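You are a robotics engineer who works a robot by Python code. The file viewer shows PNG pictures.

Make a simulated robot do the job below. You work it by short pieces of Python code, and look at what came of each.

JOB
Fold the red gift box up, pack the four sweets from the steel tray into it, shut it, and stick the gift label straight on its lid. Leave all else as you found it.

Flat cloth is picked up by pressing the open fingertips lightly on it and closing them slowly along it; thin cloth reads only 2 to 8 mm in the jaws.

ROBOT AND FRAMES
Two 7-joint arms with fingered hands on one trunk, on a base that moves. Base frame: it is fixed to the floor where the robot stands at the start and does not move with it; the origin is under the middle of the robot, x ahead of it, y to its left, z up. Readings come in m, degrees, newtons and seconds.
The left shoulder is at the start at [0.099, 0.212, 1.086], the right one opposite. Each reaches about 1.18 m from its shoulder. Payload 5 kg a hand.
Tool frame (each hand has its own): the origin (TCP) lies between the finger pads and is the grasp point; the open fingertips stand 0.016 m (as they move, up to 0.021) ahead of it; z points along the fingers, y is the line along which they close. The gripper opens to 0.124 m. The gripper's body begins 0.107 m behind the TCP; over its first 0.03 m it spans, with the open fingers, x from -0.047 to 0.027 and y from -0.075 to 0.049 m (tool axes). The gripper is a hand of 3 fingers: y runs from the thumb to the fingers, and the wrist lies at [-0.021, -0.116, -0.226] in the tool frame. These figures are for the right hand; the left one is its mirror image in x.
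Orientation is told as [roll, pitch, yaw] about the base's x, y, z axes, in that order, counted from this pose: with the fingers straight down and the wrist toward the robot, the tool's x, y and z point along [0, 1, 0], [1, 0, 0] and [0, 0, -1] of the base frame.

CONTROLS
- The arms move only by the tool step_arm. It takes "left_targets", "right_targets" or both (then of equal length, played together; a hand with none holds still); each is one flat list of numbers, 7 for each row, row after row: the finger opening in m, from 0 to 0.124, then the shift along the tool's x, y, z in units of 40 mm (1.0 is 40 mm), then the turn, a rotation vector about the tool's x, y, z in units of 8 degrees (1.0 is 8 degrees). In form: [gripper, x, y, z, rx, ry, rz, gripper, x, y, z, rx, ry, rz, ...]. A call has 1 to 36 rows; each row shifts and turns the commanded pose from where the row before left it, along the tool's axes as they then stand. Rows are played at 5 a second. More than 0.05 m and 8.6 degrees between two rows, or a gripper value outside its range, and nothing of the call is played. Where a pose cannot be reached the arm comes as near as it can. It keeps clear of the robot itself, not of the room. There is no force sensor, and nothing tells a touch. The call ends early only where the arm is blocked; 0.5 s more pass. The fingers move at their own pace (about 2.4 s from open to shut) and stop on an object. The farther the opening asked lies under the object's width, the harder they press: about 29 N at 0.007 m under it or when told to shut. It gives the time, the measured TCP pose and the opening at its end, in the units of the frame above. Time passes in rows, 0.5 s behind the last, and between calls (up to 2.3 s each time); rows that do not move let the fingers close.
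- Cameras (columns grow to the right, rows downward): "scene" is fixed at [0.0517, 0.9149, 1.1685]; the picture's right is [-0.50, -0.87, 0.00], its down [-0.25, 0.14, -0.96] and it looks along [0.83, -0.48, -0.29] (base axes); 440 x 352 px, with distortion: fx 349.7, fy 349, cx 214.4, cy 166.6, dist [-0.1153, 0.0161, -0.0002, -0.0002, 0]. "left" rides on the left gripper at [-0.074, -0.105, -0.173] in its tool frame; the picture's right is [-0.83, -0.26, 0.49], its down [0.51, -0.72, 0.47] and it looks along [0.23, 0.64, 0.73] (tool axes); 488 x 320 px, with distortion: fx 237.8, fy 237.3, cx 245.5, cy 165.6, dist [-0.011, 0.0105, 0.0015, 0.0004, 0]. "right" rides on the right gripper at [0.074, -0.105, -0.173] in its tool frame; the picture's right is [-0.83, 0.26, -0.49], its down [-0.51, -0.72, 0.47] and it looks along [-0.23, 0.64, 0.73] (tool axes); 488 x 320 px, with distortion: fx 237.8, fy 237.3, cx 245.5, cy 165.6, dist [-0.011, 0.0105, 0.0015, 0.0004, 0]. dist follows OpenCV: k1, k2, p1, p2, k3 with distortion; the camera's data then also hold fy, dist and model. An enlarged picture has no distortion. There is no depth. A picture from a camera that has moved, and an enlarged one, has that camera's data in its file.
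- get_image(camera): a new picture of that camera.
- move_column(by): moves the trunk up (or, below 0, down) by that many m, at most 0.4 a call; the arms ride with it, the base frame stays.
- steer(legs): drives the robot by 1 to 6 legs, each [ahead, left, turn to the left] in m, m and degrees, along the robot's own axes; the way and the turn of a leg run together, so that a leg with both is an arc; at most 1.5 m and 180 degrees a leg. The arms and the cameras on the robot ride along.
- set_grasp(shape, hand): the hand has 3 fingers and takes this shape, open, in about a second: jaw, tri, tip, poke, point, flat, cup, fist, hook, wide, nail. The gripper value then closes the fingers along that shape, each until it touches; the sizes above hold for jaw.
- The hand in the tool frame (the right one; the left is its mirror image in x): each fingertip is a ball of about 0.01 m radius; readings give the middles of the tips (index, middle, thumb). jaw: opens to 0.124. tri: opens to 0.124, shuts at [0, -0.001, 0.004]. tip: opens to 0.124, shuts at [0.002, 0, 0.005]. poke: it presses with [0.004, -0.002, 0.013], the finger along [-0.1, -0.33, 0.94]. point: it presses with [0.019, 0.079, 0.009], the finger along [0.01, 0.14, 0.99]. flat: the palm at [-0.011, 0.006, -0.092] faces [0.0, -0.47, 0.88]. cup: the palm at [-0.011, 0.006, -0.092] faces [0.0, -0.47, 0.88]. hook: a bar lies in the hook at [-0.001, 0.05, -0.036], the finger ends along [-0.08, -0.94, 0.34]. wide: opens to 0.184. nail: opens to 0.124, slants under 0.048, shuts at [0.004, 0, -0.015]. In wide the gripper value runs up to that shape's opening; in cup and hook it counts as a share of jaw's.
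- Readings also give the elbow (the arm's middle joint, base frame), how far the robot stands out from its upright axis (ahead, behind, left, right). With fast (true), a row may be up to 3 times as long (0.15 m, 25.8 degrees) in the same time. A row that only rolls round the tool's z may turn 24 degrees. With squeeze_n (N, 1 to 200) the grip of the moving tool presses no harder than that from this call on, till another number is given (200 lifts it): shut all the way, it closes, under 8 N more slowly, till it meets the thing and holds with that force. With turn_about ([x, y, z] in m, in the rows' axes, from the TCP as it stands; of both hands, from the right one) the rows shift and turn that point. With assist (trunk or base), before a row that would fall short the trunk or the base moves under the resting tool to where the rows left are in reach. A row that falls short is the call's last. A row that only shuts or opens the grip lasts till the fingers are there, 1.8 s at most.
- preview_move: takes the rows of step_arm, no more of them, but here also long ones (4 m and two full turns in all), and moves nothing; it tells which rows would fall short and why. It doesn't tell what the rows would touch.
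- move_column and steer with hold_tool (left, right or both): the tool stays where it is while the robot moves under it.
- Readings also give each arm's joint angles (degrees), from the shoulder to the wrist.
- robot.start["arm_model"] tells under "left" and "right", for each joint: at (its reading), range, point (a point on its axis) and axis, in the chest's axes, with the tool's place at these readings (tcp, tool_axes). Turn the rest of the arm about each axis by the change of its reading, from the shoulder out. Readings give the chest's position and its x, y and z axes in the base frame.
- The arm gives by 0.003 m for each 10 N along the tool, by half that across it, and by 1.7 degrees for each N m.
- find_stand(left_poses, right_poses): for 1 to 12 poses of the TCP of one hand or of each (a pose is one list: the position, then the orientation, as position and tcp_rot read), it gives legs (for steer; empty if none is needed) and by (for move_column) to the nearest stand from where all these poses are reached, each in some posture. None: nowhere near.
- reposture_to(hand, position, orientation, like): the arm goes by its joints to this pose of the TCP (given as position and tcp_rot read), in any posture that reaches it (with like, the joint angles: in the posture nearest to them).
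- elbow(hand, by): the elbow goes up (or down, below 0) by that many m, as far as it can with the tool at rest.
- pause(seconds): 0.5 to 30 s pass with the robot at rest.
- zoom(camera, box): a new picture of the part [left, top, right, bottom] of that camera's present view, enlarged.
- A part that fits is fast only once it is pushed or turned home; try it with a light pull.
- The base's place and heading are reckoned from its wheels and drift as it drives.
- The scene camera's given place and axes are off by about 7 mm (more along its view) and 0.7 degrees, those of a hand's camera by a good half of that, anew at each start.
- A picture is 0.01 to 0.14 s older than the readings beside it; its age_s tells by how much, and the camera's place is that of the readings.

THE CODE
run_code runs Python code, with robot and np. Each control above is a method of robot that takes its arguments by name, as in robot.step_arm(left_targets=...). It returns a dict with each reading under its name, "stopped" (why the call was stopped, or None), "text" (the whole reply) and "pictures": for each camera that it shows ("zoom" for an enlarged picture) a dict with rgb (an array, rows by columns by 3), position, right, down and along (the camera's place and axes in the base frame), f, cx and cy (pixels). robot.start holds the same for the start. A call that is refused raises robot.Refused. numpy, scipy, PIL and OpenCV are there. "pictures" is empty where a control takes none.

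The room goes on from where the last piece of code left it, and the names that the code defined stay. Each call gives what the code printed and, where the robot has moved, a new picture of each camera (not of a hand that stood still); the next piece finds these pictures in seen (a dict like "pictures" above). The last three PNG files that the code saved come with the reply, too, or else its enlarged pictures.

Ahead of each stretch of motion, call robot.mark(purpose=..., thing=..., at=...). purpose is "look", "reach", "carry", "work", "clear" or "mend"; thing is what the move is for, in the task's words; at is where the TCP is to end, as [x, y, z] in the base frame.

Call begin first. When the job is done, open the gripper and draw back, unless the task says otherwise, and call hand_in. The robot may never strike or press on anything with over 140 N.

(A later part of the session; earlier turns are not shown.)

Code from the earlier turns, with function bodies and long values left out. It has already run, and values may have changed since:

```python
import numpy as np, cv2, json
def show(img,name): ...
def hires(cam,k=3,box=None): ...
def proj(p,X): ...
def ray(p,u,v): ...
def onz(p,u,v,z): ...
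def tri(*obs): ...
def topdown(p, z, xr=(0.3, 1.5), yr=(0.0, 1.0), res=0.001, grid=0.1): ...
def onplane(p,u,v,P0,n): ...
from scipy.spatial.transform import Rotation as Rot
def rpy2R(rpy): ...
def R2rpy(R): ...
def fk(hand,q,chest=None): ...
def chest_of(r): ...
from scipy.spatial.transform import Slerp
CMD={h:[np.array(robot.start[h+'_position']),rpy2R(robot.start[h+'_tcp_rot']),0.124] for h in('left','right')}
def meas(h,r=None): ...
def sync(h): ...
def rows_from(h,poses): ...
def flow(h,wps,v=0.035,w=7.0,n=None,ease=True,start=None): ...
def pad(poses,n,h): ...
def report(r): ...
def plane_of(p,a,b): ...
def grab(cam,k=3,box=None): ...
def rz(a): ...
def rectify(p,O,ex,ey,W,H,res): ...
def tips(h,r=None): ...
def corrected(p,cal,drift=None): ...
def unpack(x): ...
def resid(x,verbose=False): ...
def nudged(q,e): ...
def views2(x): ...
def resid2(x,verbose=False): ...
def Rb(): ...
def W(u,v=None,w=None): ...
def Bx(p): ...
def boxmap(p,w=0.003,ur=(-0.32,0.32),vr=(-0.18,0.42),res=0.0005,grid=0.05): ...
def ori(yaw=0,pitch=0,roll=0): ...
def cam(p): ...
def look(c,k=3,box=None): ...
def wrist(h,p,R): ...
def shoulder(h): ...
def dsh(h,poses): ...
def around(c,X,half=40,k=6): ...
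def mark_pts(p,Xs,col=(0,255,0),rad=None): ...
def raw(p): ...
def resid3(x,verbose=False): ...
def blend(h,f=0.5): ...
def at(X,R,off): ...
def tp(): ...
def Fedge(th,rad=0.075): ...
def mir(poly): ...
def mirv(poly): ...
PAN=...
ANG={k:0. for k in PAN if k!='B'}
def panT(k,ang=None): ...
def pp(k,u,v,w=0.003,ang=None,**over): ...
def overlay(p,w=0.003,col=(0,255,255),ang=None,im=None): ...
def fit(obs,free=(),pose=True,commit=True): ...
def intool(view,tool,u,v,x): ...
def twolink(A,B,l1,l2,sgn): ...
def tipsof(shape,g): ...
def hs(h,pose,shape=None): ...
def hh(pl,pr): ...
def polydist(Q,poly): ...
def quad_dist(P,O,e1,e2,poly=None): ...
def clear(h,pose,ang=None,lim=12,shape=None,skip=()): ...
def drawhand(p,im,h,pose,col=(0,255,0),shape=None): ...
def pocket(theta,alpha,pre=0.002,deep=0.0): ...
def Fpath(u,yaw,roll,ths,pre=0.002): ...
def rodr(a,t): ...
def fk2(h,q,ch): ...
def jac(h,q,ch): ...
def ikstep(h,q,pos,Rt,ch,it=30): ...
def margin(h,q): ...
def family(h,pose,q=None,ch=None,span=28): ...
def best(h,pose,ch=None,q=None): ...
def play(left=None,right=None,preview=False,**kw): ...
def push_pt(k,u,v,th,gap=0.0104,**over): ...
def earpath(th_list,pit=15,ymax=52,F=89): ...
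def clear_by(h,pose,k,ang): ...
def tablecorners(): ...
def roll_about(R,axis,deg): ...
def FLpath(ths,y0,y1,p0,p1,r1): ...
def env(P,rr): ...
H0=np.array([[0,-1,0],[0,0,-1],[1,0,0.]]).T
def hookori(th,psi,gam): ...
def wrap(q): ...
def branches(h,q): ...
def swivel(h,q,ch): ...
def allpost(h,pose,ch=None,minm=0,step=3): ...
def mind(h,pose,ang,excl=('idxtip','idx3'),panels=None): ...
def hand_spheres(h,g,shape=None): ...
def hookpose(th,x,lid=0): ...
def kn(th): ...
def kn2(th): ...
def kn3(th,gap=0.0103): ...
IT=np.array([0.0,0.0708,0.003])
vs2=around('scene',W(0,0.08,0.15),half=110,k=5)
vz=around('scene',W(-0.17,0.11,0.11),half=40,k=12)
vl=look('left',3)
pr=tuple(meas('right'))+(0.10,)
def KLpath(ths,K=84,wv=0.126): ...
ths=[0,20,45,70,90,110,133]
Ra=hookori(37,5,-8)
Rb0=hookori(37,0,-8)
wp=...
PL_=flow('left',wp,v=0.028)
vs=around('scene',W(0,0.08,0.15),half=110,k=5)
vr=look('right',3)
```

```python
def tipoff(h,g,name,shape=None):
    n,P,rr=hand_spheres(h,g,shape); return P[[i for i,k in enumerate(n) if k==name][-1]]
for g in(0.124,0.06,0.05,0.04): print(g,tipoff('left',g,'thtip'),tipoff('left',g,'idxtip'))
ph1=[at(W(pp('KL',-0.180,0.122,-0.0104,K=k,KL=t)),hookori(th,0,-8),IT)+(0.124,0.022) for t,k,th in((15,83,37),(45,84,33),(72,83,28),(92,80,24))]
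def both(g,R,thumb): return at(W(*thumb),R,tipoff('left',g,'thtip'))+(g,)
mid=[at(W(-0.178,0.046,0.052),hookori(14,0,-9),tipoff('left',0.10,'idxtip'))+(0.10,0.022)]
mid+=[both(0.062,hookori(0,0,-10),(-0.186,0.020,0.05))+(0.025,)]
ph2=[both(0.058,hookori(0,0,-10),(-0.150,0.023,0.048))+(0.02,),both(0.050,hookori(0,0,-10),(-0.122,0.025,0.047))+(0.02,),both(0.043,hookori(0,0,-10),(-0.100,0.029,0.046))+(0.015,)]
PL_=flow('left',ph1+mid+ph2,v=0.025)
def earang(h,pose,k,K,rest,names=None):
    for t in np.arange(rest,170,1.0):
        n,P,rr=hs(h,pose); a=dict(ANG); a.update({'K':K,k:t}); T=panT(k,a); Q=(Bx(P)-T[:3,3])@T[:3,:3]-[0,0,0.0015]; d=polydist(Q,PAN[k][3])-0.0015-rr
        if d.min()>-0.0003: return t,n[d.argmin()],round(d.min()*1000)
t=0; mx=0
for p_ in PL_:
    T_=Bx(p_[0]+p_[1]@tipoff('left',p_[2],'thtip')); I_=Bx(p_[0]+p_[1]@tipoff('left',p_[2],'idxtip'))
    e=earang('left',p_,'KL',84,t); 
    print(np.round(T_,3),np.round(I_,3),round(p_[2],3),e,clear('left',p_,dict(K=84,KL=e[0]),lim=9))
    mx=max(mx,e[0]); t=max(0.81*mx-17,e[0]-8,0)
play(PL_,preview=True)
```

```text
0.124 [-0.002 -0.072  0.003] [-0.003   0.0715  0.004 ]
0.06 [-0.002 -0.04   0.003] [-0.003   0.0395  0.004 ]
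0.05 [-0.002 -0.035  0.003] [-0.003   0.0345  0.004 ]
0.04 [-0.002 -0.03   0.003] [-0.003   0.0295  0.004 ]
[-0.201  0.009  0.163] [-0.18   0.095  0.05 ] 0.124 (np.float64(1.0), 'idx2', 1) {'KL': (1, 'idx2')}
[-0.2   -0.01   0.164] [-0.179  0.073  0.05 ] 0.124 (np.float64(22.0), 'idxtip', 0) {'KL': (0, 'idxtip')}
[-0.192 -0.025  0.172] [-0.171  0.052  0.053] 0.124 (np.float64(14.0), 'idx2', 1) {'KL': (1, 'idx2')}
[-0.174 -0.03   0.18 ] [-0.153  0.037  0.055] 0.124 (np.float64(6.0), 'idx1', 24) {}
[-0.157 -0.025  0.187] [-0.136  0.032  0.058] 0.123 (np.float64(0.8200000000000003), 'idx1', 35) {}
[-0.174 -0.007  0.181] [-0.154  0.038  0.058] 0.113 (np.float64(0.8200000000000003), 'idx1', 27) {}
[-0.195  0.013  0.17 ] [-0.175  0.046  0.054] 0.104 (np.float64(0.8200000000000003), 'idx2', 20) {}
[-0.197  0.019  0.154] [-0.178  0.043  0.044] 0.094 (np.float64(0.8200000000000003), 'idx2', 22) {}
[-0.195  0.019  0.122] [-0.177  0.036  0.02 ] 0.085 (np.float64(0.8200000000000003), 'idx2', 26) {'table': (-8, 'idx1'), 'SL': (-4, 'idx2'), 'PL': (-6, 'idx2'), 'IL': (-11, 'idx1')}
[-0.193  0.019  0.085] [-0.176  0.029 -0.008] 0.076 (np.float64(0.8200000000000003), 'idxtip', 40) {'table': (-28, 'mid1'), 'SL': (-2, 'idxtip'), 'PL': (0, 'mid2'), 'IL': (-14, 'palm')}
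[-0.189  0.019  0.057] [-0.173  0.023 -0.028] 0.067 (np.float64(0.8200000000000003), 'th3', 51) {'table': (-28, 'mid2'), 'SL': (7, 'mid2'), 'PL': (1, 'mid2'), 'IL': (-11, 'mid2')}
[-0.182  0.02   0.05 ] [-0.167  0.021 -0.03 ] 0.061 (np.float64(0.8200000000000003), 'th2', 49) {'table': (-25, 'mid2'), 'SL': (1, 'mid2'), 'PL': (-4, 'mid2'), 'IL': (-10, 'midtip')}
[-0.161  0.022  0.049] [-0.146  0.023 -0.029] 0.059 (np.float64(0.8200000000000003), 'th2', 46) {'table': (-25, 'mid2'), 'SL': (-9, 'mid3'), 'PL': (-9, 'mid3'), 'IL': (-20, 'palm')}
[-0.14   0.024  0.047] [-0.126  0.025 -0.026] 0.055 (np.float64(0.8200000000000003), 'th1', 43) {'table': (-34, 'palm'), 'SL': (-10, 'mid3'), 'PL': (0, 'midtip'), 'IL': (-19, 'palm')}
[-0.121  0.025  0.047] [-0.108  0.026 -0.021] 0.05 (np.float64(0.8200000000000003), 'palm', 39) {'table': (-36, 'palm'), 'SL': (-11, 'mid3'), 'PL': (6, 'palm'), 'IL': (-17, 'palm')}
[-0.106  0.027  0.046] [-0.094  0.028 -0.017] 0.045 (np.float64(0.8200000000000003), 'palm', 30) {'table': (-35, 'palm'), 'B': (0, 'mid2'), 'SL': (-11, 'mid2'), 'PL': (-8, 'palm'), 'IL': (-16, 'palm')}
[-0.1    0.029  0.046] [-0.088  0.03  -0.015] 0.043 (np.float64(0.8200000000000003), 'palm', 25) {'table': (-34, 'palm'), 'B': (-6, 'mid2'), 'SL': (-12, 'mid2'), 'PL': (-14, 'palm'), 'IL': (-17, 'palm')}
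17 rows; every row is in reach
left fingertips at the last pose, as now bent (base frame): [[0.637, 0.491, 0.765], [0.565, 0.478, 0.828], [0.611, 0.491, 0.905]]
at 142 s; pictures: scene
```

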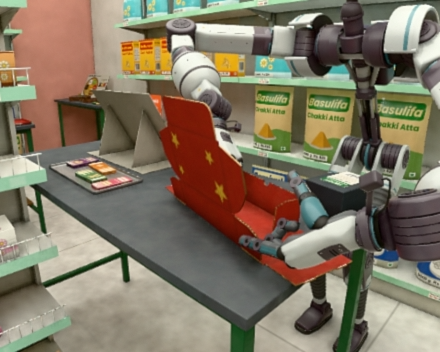

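```python
def dense(PL,start,m=6):
    out=[]; a=start
    for b in PL:
        sl=Slerp([0,1],Rot.from_matrix(np.array([a[1],b[1]])))
        for s in np.arange(1,m+1)/m: out.append((a[0]+(b[0]-a[0])*s,sl(s).as_matrix(),a[2]+(b[2]-a[2])*s))
        a=b
    return out
def simear(h,PL,k,K,t=0,mx=0,m=6,lim=9):
    for i,p_ in enumerate(dense(PL,CMD[h],m)):
        e=earang(h,p_,k,K,t); mx=max(mx,e[0]); t=max(0.81*mx-17,e[0]-3,0)
        if i%m==m-1:
            T_=Bx(p_[0]+p_[1]@tipoff(h,p_[2],'thtip')); I_=Bx(p_[0]+p_[1]@tipoff(h,p_[2],'idxtip'))
            print(np.round(T_,3),np.round(I_,3),round(p_[2],3),round(e[0]),e[1:],clear(h,p_,{'K':K,k:e[0]},lim=lim))
ph1=[at(W(pp('KL',-0.180,0.122,-0.0104,K=k,KL=t)),hookori(th,0,-8),IT)+(0.124,0.022) for t,k,th in((15,83,39),(45,84,46),(72,83,53),(92,80,59))]
mid=[at(W(-0.180,0.050,0.052),hookori(74,0,-9),tipoff('left',0.10,'idxtip'))+(0.10,0.022)]
mid+=[both(0.066,hookori(90,0,-10),(-0.186,0.018,0.05))+(0.025,)]
ph2=[both(0.060,hookori(90,0,-10),(-0.150,0.022,0.048))+(0.02,),both(0.051,hookori(90,0,-10),(-0.122,0.025,0.047))+(0.02,),both(0.043,hookori(90,0,-10),(-0.100,0.029,0.046))+(0.015,)]
PL_=flow('left',ph1+mid+ph2,v=0.025)
simear('left',PL_,'KL',84)
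play(PL_,preview=True)
```

```text
[-0.201  0.008  0.162] [-0.18   0.096  0.05 ] 0.124 0 ('idx2', 0) {'KL': (0, 'idx2')}
[-0.201 -0.015  0.158] [-0.18   0.078  0.05 ] 0.124 18 ('idxtip', 0) {'KL': (0, 'idxtip')}
[-0.196 -0.04   0.153] [-0.175  0.06   0.052] 0.124 37 ('idxtip', 0) {'KL': (0, 'idxtip')}
[-0.187 -0.062  0.147] [-0.166  0.046  0.054] 0.124 56 ('idxtip', 0) {'KL': (0, 'idxtip')}
[-0.171 -0.081  0.139] [-0.15   0.035  0.057] 0.124 77 ('idxtip', 0) {'KL': (0, 'idxtip')}
[-0.158 -0.09   0.129] [-0.137  0.032  0.06 ] 0.122 92 ('idxtip', 0) {'KL': (0, 'idxtip')}
[-0.175 -0.083  0.111] [-0.155  0.037  0.058] 0.113 74 ('idxtip', 3) {'KL': (3, 'idxtip')}
[-0.196 -0.07   0.091] [-0.176  0.046  0.053] 0.104 58 ('idxtip', 11) {}
[-0.199 -0.052  0.077] [-0.18   0.057  0.052] 0.094 58 ('idxtip', 20) {}
[-0.196 -0.022  0.064] [-0.178  0.079  0.051] 0.084 58 ('idxtip', 30) {}
[-0.191  0.007  0.055] [-0.174  0.099  0.05 ] 0.073 58 ('thtip', 17) {}
[-0.183  0.019  0.05 ] [-0.167  0.102  0.051] 0.065 58 ('thtip', 6) {'KL': (6, 'thtip')}
[-0.163  0.021  0.048] [-0.148  0.101  0.049] 0.062 70 ('thtip', 0) {'table': (7, 'palm'), 'KL': (0, 'thtip'), 'IL': (1, 'palm')}
[-0.141  0.023  0.048] [-0.127  0.099  0.049] 0.057 88 ('thtip', 0) {'table': (2, 'palm'), 'K': (4, 'idxtip'), 'KL': (0, 'thtip'), 'IL': (-4, 'palm')}
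[-0.122  0.025  0.047] [-0.109  0.094  0.048] 0.051 108 ('thtip', 0) {'table': (-2, 'palm'), 'K': (0, 'idxtip'), 'KL': (0, 'thtip'), 'IL': (-10, 'collar')}
[-0.107  0.028  0.046] [-0.094  0.092  0.047] 0.046 124 ('thtip', 0) {'table': (-5, 'palm'), 'K': (-3, 'idxtip'), 'KL': (0, 'thtip'), 'SL': (8, 'palm'), 'PL': (5, 'palm'), 'IL': (-18, 'collar')}
Traceback (most recent call last):
  File "code101", line 19, in <module>
    simear('left',PL_,'KL',84)
    ~~~~~~^^^^^^^^^^^^^^^^^^^^
  File "code101", line 10, in simear
    e=earang(h,p_,k,K,t); mx=max(mx,e[0]); t=max(0.81*mx-17,e[0]-3,0)
                                    ~^^^
TypeError: 'NoneType' object is not subscriptable
at 142 s; pictures: none, as the robot has not moved
```

```python
def hk2(th,tilt,yaw,H=None): return Rb()@Rot.from_euler('z',yaw,degrees=True).as_matrix()@Rot.from_euler('y',tilt,degrees=True).as_matrix()@Rot.from_euler('x',th,degrees=True).as_matrix()@H0
print(np.round(Rb().T@hk2(90,15,0),2))
def earang(h,pose,k,K,rest,names=None):
    n,P,rr=hs(h,pose); Pb=Bx(P)
    for t in np.arange(rest,150,1.0):
        a=dict(ANG); a.update({'K':K,k:t}); T=panT(k,a); Q=(Pb-T[:3,3])@T[:3,:3]-[0,0,0.0015]; d=polydist(Q,PAN[k][3])-0.0015-rr
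        if d.min()>-0.0003: return t,n[d.argmin()],round(d.min()*1000)
    return rest,'jam '+n[d.argmin()],0
ph1=[at(W(pp('KL',-0.180,0.122,-0.0104,K=k,KL=t)),hk2(th,tl,-4),IT)+(0.124,0.022) for t,k,th,tl in((15,83,39,-4),(45,84,46,0),(72,83,53,4),(92,80,59,8))]
mid=[at(W(-0.180,0.050,0.052),hk2(74,13,-2),tipoff('left',0.10,'idxtip'))+(0.10,0.022)]
Rp=hk2(88,17,0)
mid+=[both(0.066,Rp,(-0.186,0.018,0.048))+(0.025,)]
ph2=[both(0.060,Rp,(-0.150,0.022,0.046))+(0.02,),both(0.052,Rp,(-0.122,0.025,0.045))+(0.02,),both(0.044,Rp,(-0.102,0.028,0.044))+(0.015,)]
PL_=flow('left',ph1+mid+ph2,v=0.025)
simear('left',PL_,'KL',86,lim=12)
play(PL_,preview=True)
```

```text
[[-0.26 -0.    0.97]
 [-0.    1.   -0.  ]
 [-0.97 -0.   -0.26]]
[-0.199  0.008  0.162] [-0.181  0.096  0.05 ] 0.124 0 ('idx2', 2) {'KL': (2, 'idx2')}
[-0.193 -0.016  0.159] [-0.18   0.077  0.05 ] 0.124 16 ('idxtip', 0) {'KL': (0, 'idxtip')}
[-0.185 -0.04   0.154] [-0.175  0.061  0.052] 0.124 36 ('idxtip', 1) {'KL': (1, 'idxtip')}
[-0.172 -0.062  0.148] [-0.166  0.046  0.054] 0.124 54 ('idxtip', 0) {'KL': (0, 'idxtip')}
[-0.154 -0.08   0.14 ] [-0.152  0.036  0.056] 0.124 74 ('idxtip', 0) {'KL': (0, 'idxtip')}
[-0.135 -0.092  0.131] [-0.135  0.032  0.06 ] 0.124 94 ('idxtip', 0) {'KL': (0, 'idxtip')}
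[-0.148 -0.086  0.114] [-0.15   0.036  0.059] 0.115 76 ('idxtip', 0) {'KL': (0, 'idxtip')}
[-0.171 -0.074  0.094] [-0.173  0.044  0.054] 0.105 59 ('idxtip', 9) {'KL': (9, 'idxtip')}
[-0.179 -0.057  0.078] [-0.181  0.055  0.051] 0.096 59 ('idxtip', 22) {}
[-0.183 -0.027  0.065] [-0.184  0.077  0.048] 0.085 59 ('idxtip', 36) {}
[-0.185  0.005  0.054] [-0.185  0.098  0.046] 0.075 59 ('thtip', 14) {}
[-0.185  0.018  0.048] [-0.185  0.103  0.046] 0.065 59 ('thtip', 10) {'KL': (10, 'thtip')}
[-0.166  0.021  0.047] [-0.165  0.102  0.044] 0.062 66 ('thtip', 0) {'KL': (0, 'thtip')}
[-0.143  0.023  0.046] [-0.143  0.101  0.044] 0.058 85 ('thtip', 0) {'KL': (0, 'thtip')}
[-0.124  0.025  0.045] [-0.123  0.097  0.043] 0.053 106 ('thtip', 0) {'K': (5, 'idxtip'), 'KL': (0, 'thtip')}
[-0.109  0.027  0.044] [-0.108  0.093  0.043] 0.047 122 ('thtip', 0) {'K': (1, 'idxtip'), 'KL': (0, 'thtip')}
[-0.102  0.028  0.044] [-0.101  0.091  0.043] 0.044 128 ('thtip', 0) {'K': (-1, 'idxtip'), 'FL': (11, 'th2'), 'KL': (0, 'thtip')}
17 rows; every row is in reach
left fingertips at the last pose, as now bent (base frame): [[0.616, 0.595, 0.858], [0.555, 0.52, 0.866], [0.616, 0.452, 0.863]]
at 142 s; pictures: scene
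```

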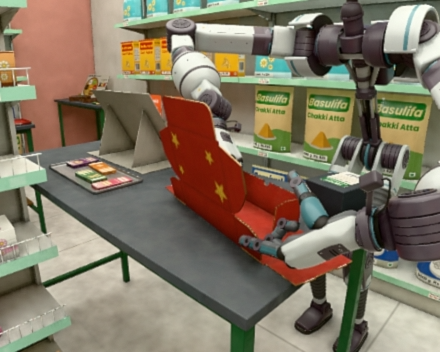

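```python
PL_=flow('left',ph1+mid,v=0.025)
robot.mark(purpose='work',thing='left back ear of the red gift box',at=list(map(float,PL_[-1][0])))
r=play(PL_); tp()
ANG['KL']=59
vs=around('scene',W(0,0.08,0.15),half=110,k=5); show(overlay(vs),'a.png')
vl=look('left',3); show(overlay(vl),'b.png')
```

```text
t=144.5 stopped: None
  left [0.5303 0.5251 0.8654] rot [-72.9, 1.6, 89.7] w 0.0598 err mm [1.2 0.2 0.7] deg 0.6 elbow [0.3875, -0.0235, 0.9183] q [56.1, 34.6, -19.6, 71.0, 110.7, -61.8, 2.7]
  right [0.8546 0.4357 0.8387] rot [-18.2, -2.8, 176.8] w 0.0989 err mm [-1.3 -1.4 10.6] deg 0.6 elbow [1.3487, 0.3076, 1.2806] q [124.8, 46.1, -127.3, 117.7, 43.8, -22.1, 21.1]
  left tool [[-0.0004, 0.0411, 0.0051], [0.0123, -0.004, -0.0568], [0.0004, -0.0428, 0.0034]] box [[-0.1838, 0.1021, 0.044], [-0.2466, 0.0571, 0.0513], [-0.1855, 0.0183, 0.0461]]
  right tool [[0.0078, 0.0588, 0.0049], [-0.0155, 0.0575, 0.0051], [-0.0068, -0.0607, 0.0023]] box [[0.077, -0.0289, 0.0154], [0.0797, -0.0068, 0.0224], [0.1972, -0.0216, 0.0165]]
at 145 s; pictures: scene, left, a.png, b.png
```

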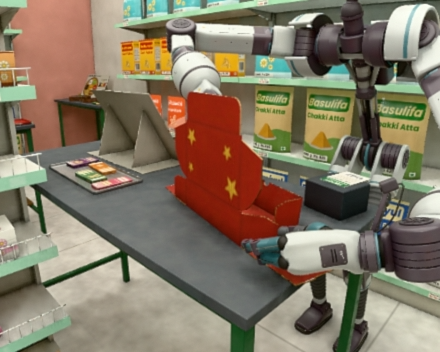

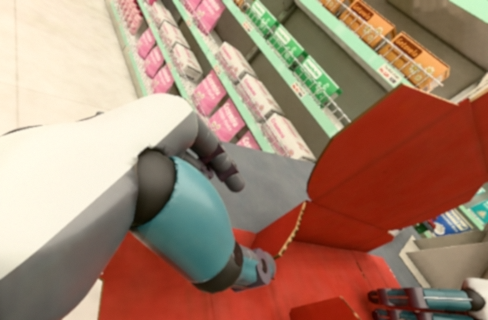

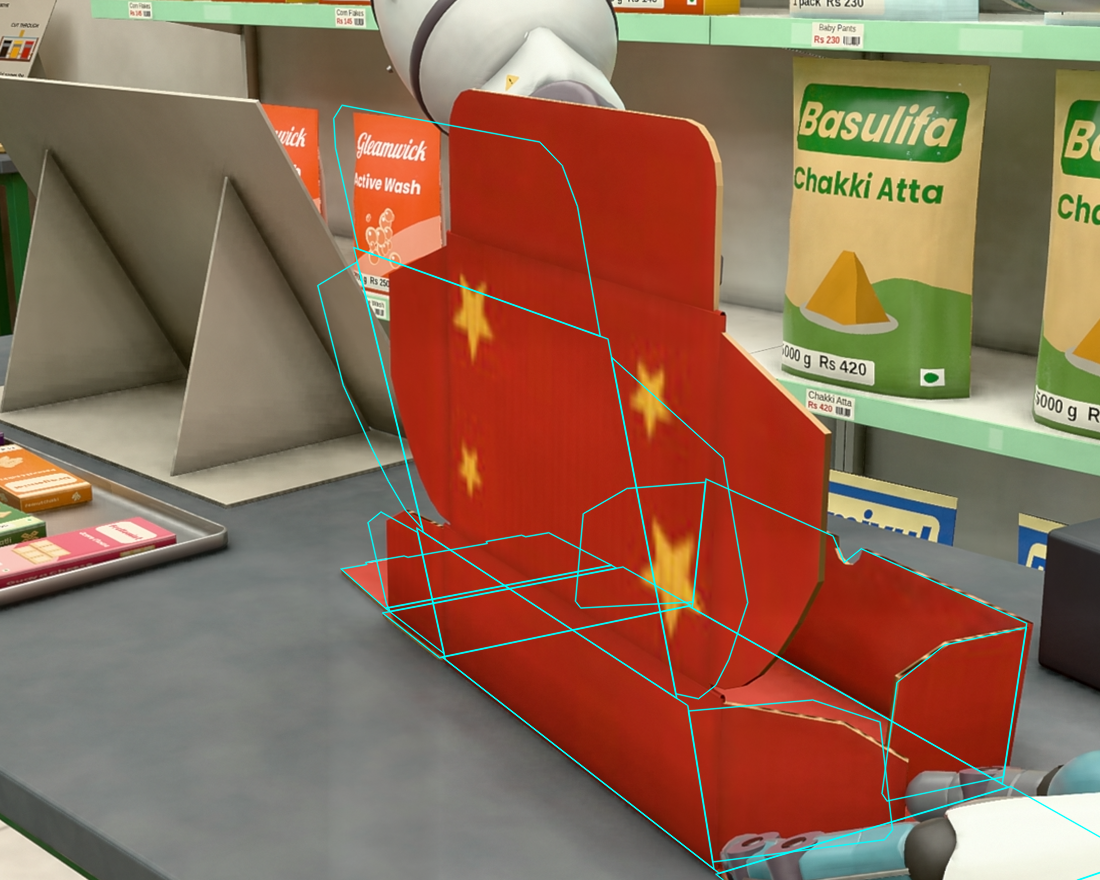

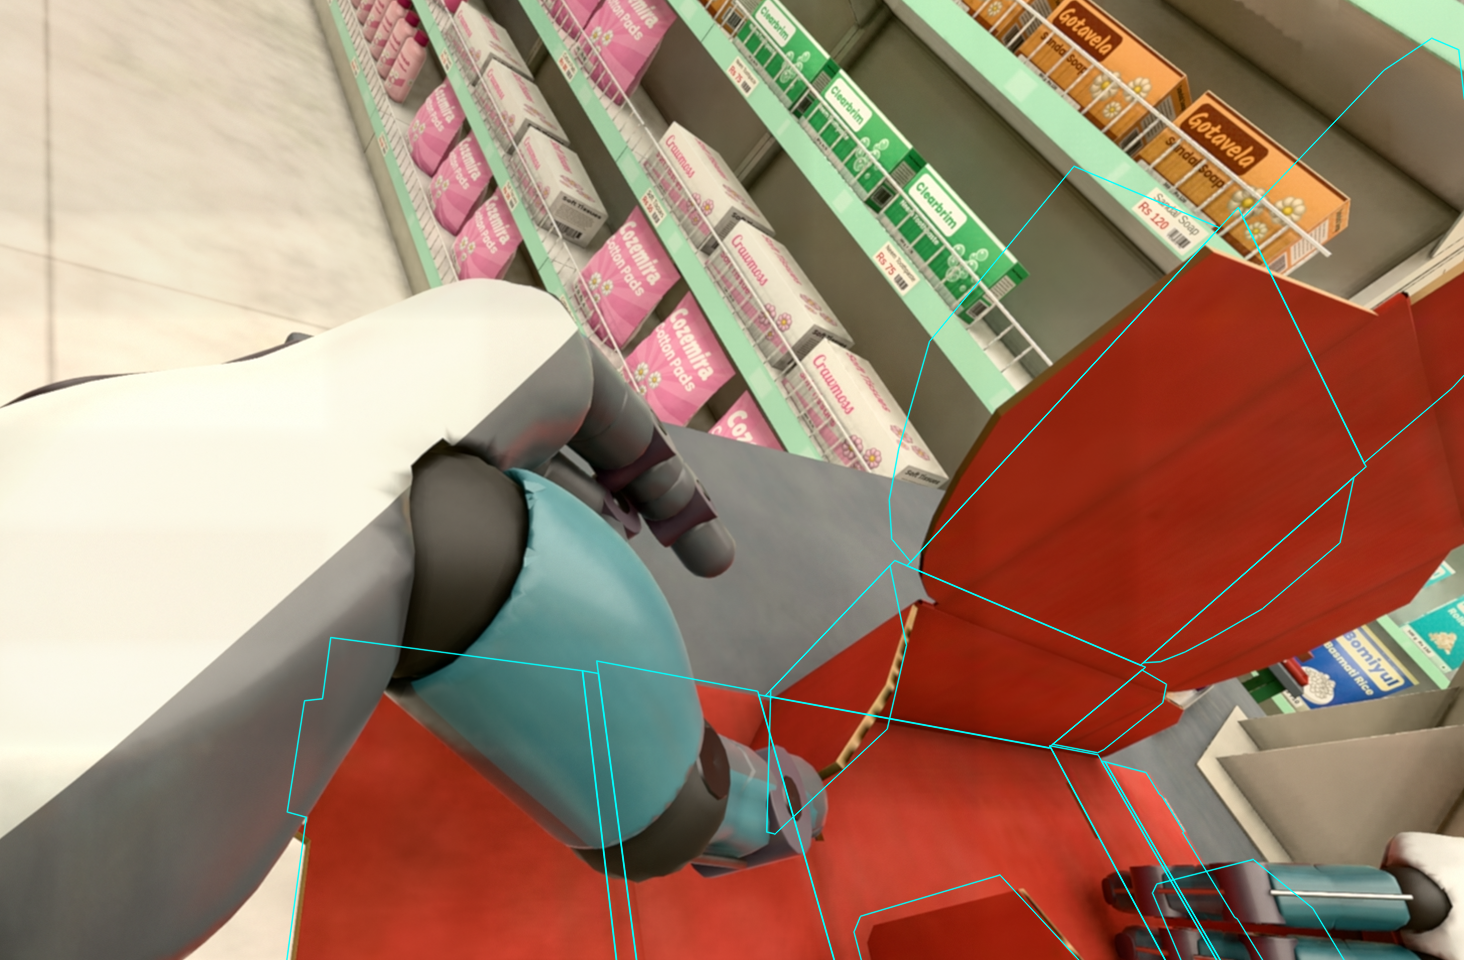

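```python
ANG.update(K=91,Lid=-1,T=0,KL=59)
fit([(vs,('Lid',-0.1175,0.301,0.003),726,313),(vs,('DL',-0.1825,0.2715,0.003),831,431),(vs,('DR',0.1825,0.2715,0.0),389,270),(vs,('T',0.092,0.37,0.0),470,90),(vs,('KR',0.1975,0.1335,0.0),387,519),(vs,('KL',-0.1975,0.1335,0.0),907,762),(vs,('KL',-0.1253,0.1495,0.0),722,703),(vs,('F',-0.1253,-0.1514,0.003),1028,623),(vs,('IR',0.2828,0.0705,0.003),341,569),
(vl,('DL',-0.1825,0.2715,0.003),1216,256),(vl,('DL',-0.1825,0.217,0.003),1001,413),(vl,('Lid',-0.1175,0.301,0.003),1409,296),(vl,('K',-0.1253,0.152,0.003),921,603),(vl,('KR',0.173,0.147,0.003),1181,708),(vl,('IL',-0.2828,0.027,0.003),309,842),(vl,('FL',-0.1975,-0.1335,0.0),1019,890)],free=['K','Lid','T','KL','FL'],pose=True)
show(overlay(vs),'a.png'); show(overlay(vl),'b.png')
```

```text
box [0.7205 0.4594 0.8191] -0.15 moved(box frame) mm [ 1.9 -3.2  0. ] {'K': np.float64(90.2), 'Lid': np.float64(0.8), 'T': np.float64(0.6), 'KL': np.float64(45.0), 'FL': np.float64(93.6)}
 res [1.4 1.2 2.4 2.  4.  0.3 0.5 1.  0.8 4.5 4.4 2.7 1.  3.5 0.6 0.4] nudge mm [array([-0.1, -0.3,  0.7]), array([ 0.2,  1. , -0.9])]
at 145 s; pictures: a.png, b.png
```

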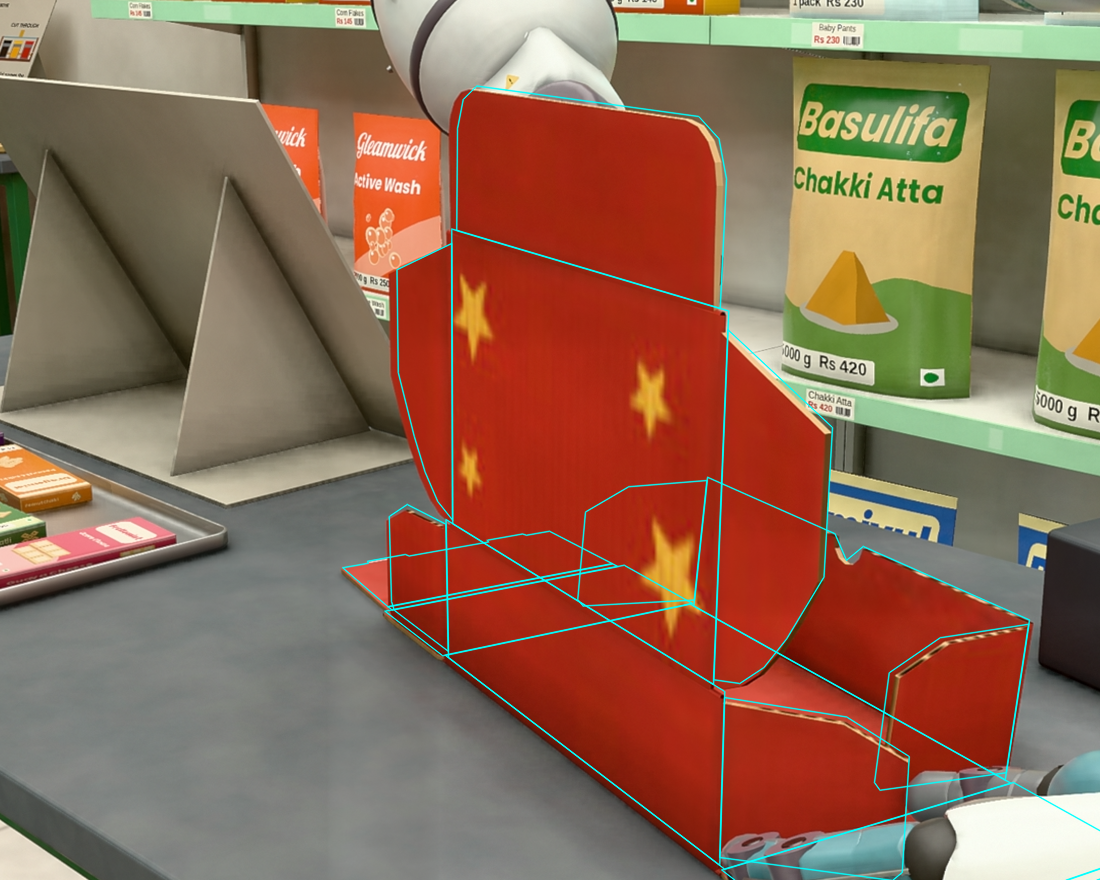

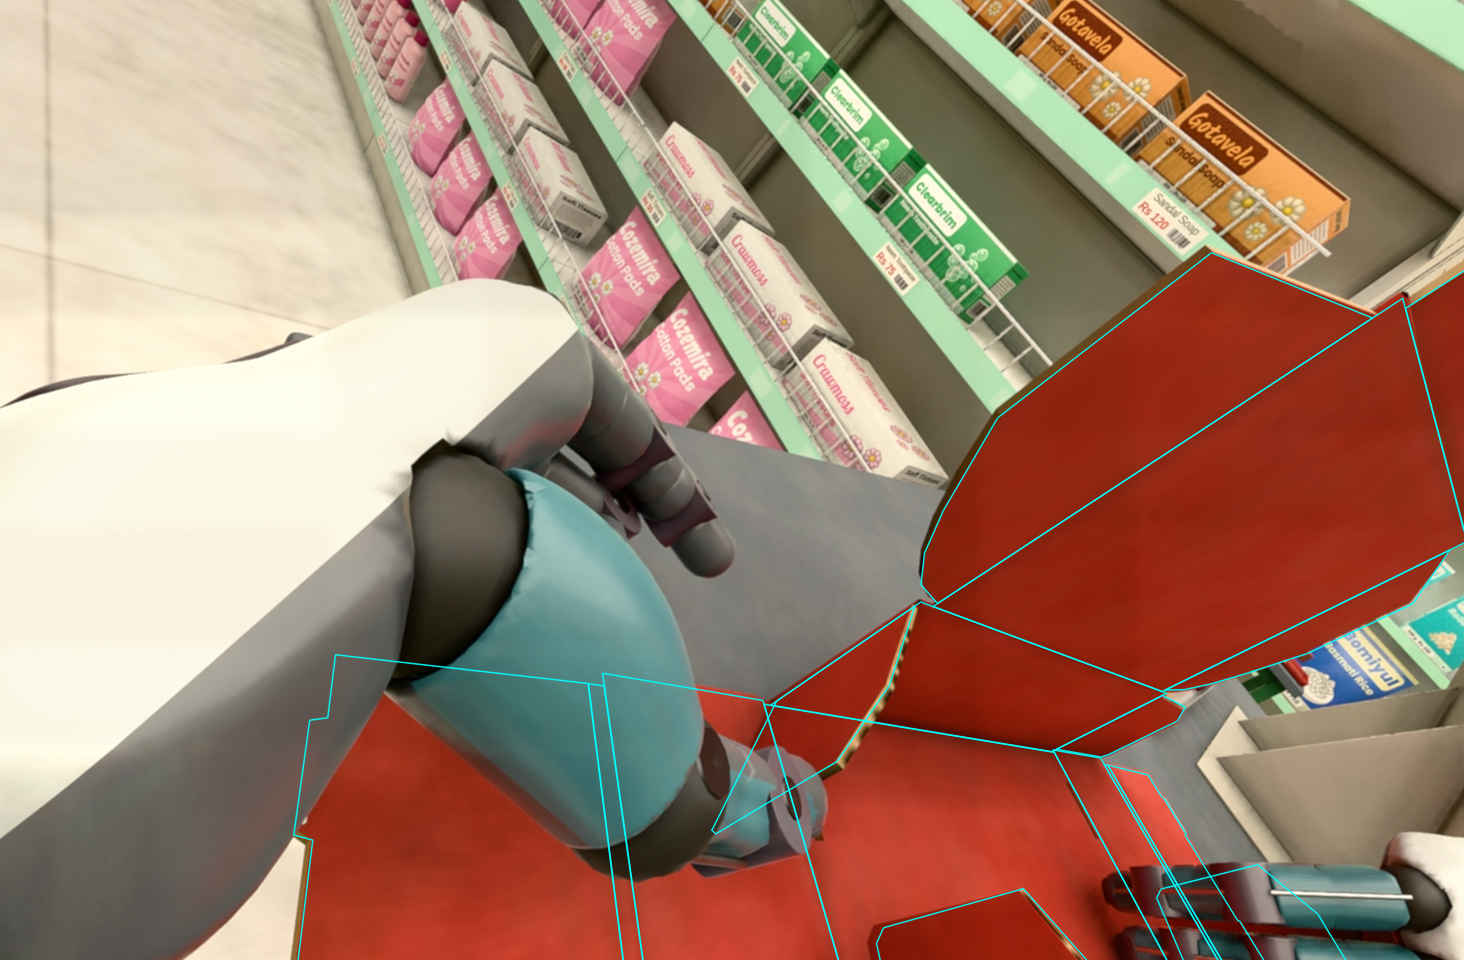

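```python
vr_old=vr; vr=look('right',3)
ANG['FL']=88
fit([(vs,('Lid',-0.1175,0.301,0.003),726,313),(vs,('DL',-0.1825,0.2715,0.003),831,431),(vs,('DR',0.1825,0.2715,0.0),389,270),(vs,('T',0.092,0.37,0.0),470,90),(vs,('KR',0.1975,0.1335,0.0),387,519),(vs,('KL',-0.1975,0.1335,0.0),907,762),(vs,('KL',-0.1253,0.1495,0.0),722,703),(vs,('F',-0.1253,-0.1514,0.003),1028,623),(vs,('IR',0.2828,0.0705,0.003),341,569),(vs,('FL',-0.1975,-0.1335,0.0),899,679),
(vr,('SR',0.2035,-0.078,0.003),471,826),(vr,('SR',0.129,-0.078,0.003),596,546),(vr,('F',-0.1253,-0.1514,0.003),881,35),(vr,('F',0.1253,-0.1514,0.003),800,408),
(vl,('DL',-0.1825,0.2715,0.003),1216,256),(vl,('DL',-0.1825,0.217,0.003),1001,413),(vl,('Lid',-0.1175,0.301,0.003),1409,296),(vl,('K',-0.1253,0.152,0.003),921,603),(vl,('KR',0.173,0.147,0.003),1181,708),(vl,('IL',-0.2828,0.027,0.003),309,842),(vl,('FL',-0.1975,-0.1335,0.0),1019,890)],free=['K','Lid','T','KL','FL','F'],pose=True)
a=vr_old['rgb'].copy(); a[...,1]=vr['rgb'][...,0]; a[...,2]=vr['rgb'][...,0]; show(a,'a.png')
vz=around('left',W(-0.17,0.03,0.05),half=70,k=8); show(overlay(vz),'b.png'); tp()
```

```text
box [0.7193 0.461  0.8191] -0.20 moved(box frame) mm [-1.2  1.6  0. ] {'K': np.float64(90.6), 'Lid': np.float64(0.5), 'T': np.float64(0.5), 'KL': np.float64(46.3), 'FL': np.float64(91.2), 'F': np.float64(83.7)}
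 res [1.5 0.9 2.3 2.5 4.4 0.6 0.4 1.6 0.6 1.3 2.1 4.3 2.2 1.7 4.7 4.5 2.3 0.8 3.9 1.7 2. ] nudge mm [array([-0.2, -0.1,  0.6]), array([ 1.5, -2.1,  0.6]), array([-0.8,  2.3, -1. ])]
  left tool [[-0.0004, 0.0411, 0.0051], [0.0123, -0.004, -0.0568], [0.0004, -0.0428, 0.0034]] box [[-0.1841, 0.1045, 0.044], [-0.2471, 0.0597, 0.0513], [-0.1861, 0.0206, 0.0461]]
  right tool [[0.0078, 0.0588, 0.0049], [-0.0155, 0.0575, 0.0051], [-0.0068, -0.0607, 0.0023]] box [[0.0761, -0.0276, 0.0154], [0.0789, -0.0055, 0.0224], [0.1963, -0.0208, 0.0165]]
at 145 s; pictures: a.png, b.png
```

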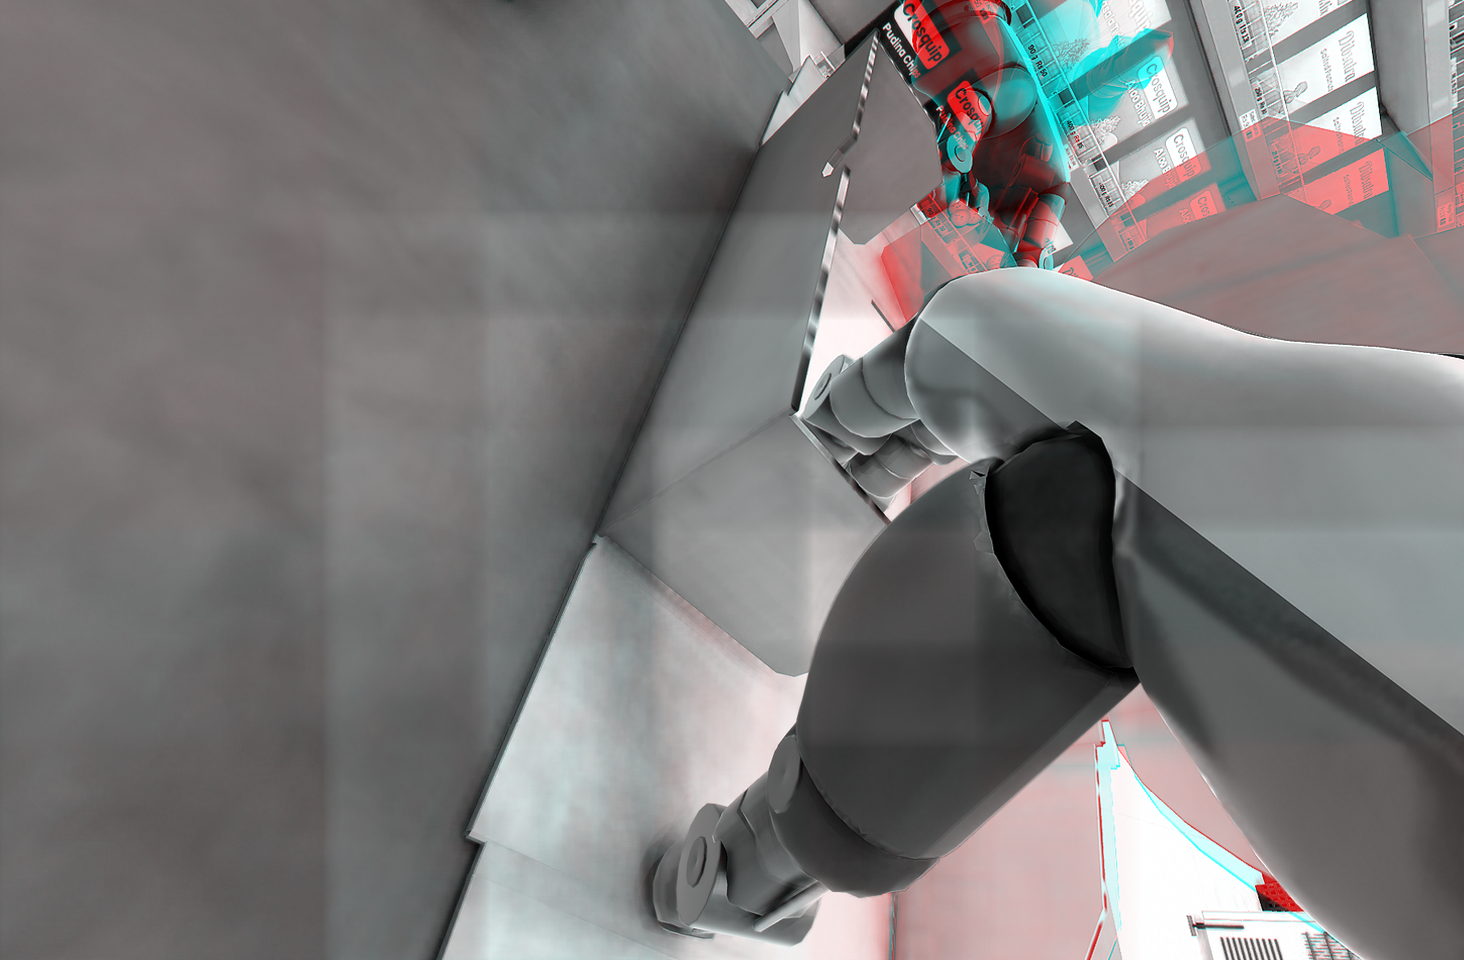

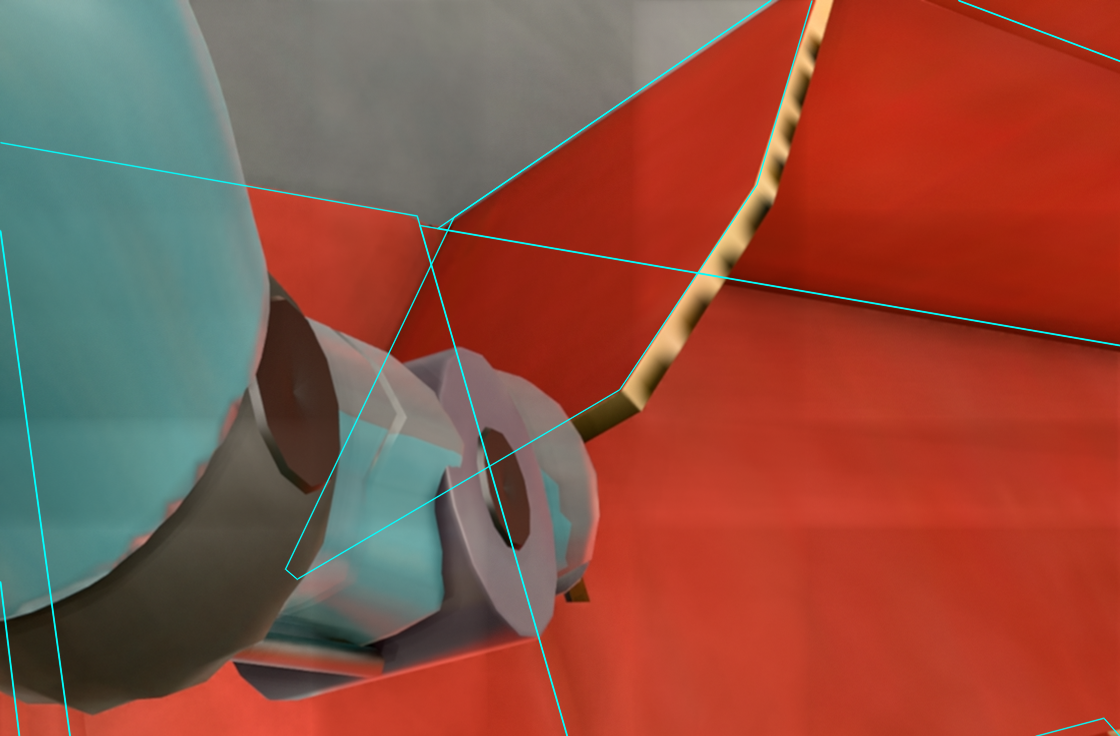

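```python
ph2=[both(0.060,Rp,(-0.183,0.033,0.046))+(0.015,),both(0.058,Rp,(-0.160,0.028,0.046))+(0.02,),both(0.056,Rp,(-0.138,0.024,0.045))+(0.02,),both(0.050,Rp,(-0.118,0.024,0.045))+(0.02,),both(0.044,Rp,(-0.100,0.028,0.044))+(0.015,)]
PL_=flow('left',ph2,v=0.025)
simear('left',PL_,'KL',88,t=47,mx=80,lim=12)
robot.mark(purpose='work',thing='left back ear of the red gift box',at=list(map(float,PL_[-1][0])))
r=play(PL_); tp()
ANG.update(KL=130,K=88)
vs=around('scene',W(0,0.08,0.15),half=110,k=5); show(overlay(vs),'a.png')
vl=look('left',3); show(overlay(vl),'b.png')
```

```text
[-0.185  0.03   0.046] [-0.184  0.112  0.044] 0.062 49 ('thtip', 0) {'KL': (0, 'thtip')}
[-0.173  0.031  0.046] [-0.172  0.11   0.044] 0.059 57 ('thtip', 1) {'KL': (1, 'thtip')}
[-0.154  0.027  0.046] [-0.154  0.104  0.044] 0.057 74 ('thtip', 0) {'KL': (0, 'thtip')}
[-0.137  0.024  0.045] [-0.136  0.099  0.043] 0.056 92 ('thtip', 0) {'K': (11, 'idxtip'), 'KL': (0, 'thtip')}
[-0.12   0.024  0.045] [-0.119  0.094  0.043] 0.051 110 ('thtip', 0) {'K': (3, 'idxtip'), 'KL': (0, 'thtip')}
[-0.106  0.026  0.045] [-0.105  0.092  0.043] 0.046 125 ('thtip', 0) {'K': (1, 'idxtip'), 'KL': (0, 'thtip')}
[-0.1    0.028  0.044] [-0.099  0.091  0.043] 0.044 131 ('thtip', 0) {'K': (1, 'idxtip'), 'KL': (0, 'thtip')}
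t=146.4 stopped: None
  left [0.6073 0.5251 0.8614] rot [-72.7, 1.8, 91.1] w 0.0501 err mm [-8.5  3.8  0.4] deg 1.0 elbow [0.4058, -0.0342, 0.8995] q [53.1, 33.1, -22.7, 80.1, 105.8, -53.5, 9.3]
  right [0.8565 0.4359 0.8381] rot [-18.1, -2.7, 176.0] w 0.1002 err mm [ 0.6 -1.2 10. ] deg 0.5 elbow [1.3528, 0.306, 1.2796] q [124.7, 46.6, -126.9, 118.1, 43.6, -22.7, 21.7]
  left tool [[-0.001, 0.0345, 0.0048], [0.0128, -0.0056, -0.061], [-0.0002, -0.0332, 0.0035]] box [[-0.1081, 0.0983, 0.0407], [-0.1741, 0.0569, 0.0484], [-0.108, 0.0306, 0.0425]]
  right tool [[0.0052, 0.0556, 0.0054], [-0.0155, 0.0575, 0.0051], [-0.0011, -0.0696, 0.0015]] box [[0.0814, -0.0242, 0.0149], [0.0811, -0.0045, 0.0217], [0.2067, -0.0277, 0.0146]]
at 146 s; pictures: scene, left, a.png, b.png
```

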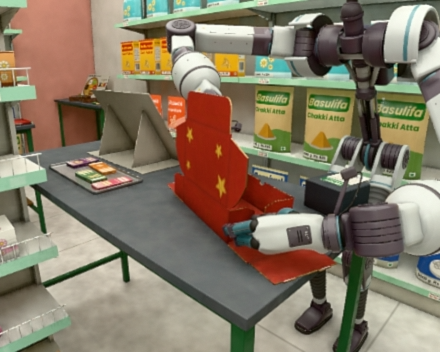

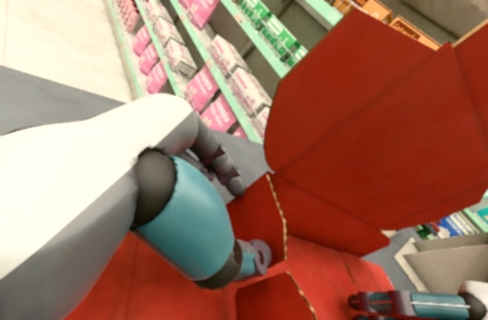

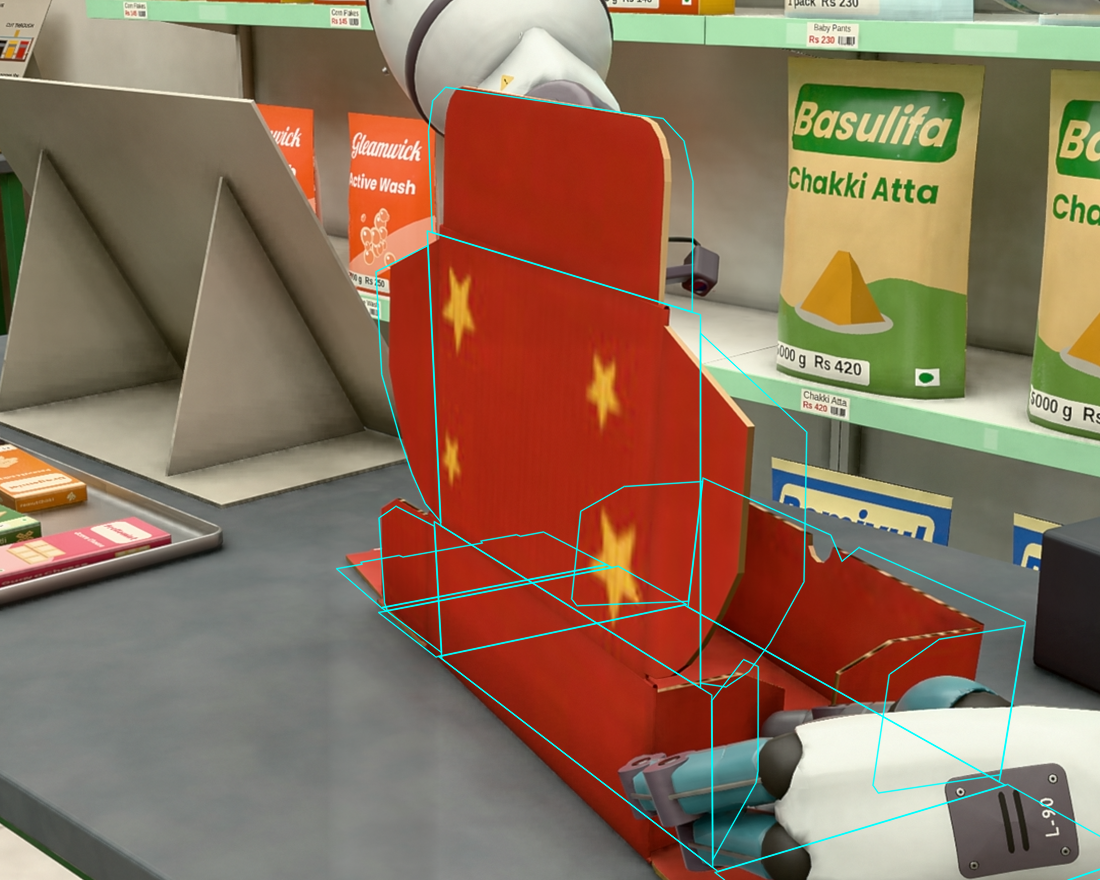

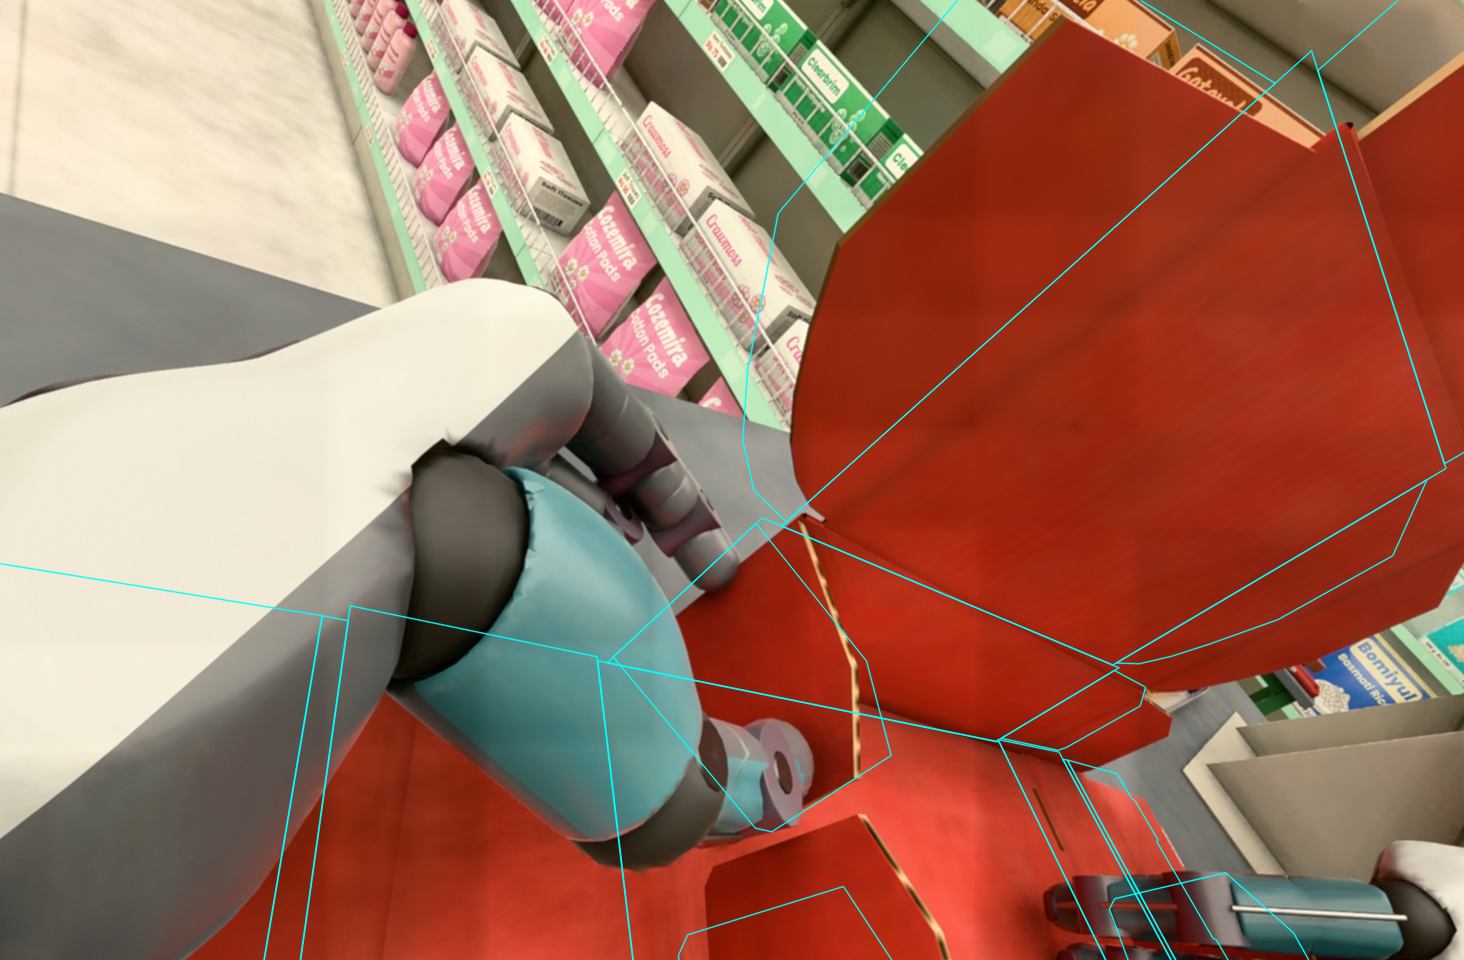

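```python
vz=around('scene',W(-0.12,0.085,0.035),half=40,k=12); show(vz['rgb'],'a.png')
vz2=around('left',W(-0.10,0.04,0.03),half=80,k=8); show(vz2['rgb'],'b.png')
vr=look('right',3); show(overlay(vr),'c.png')
```

```text
at 146 s; pictures: a.png, b.png, c.png
```

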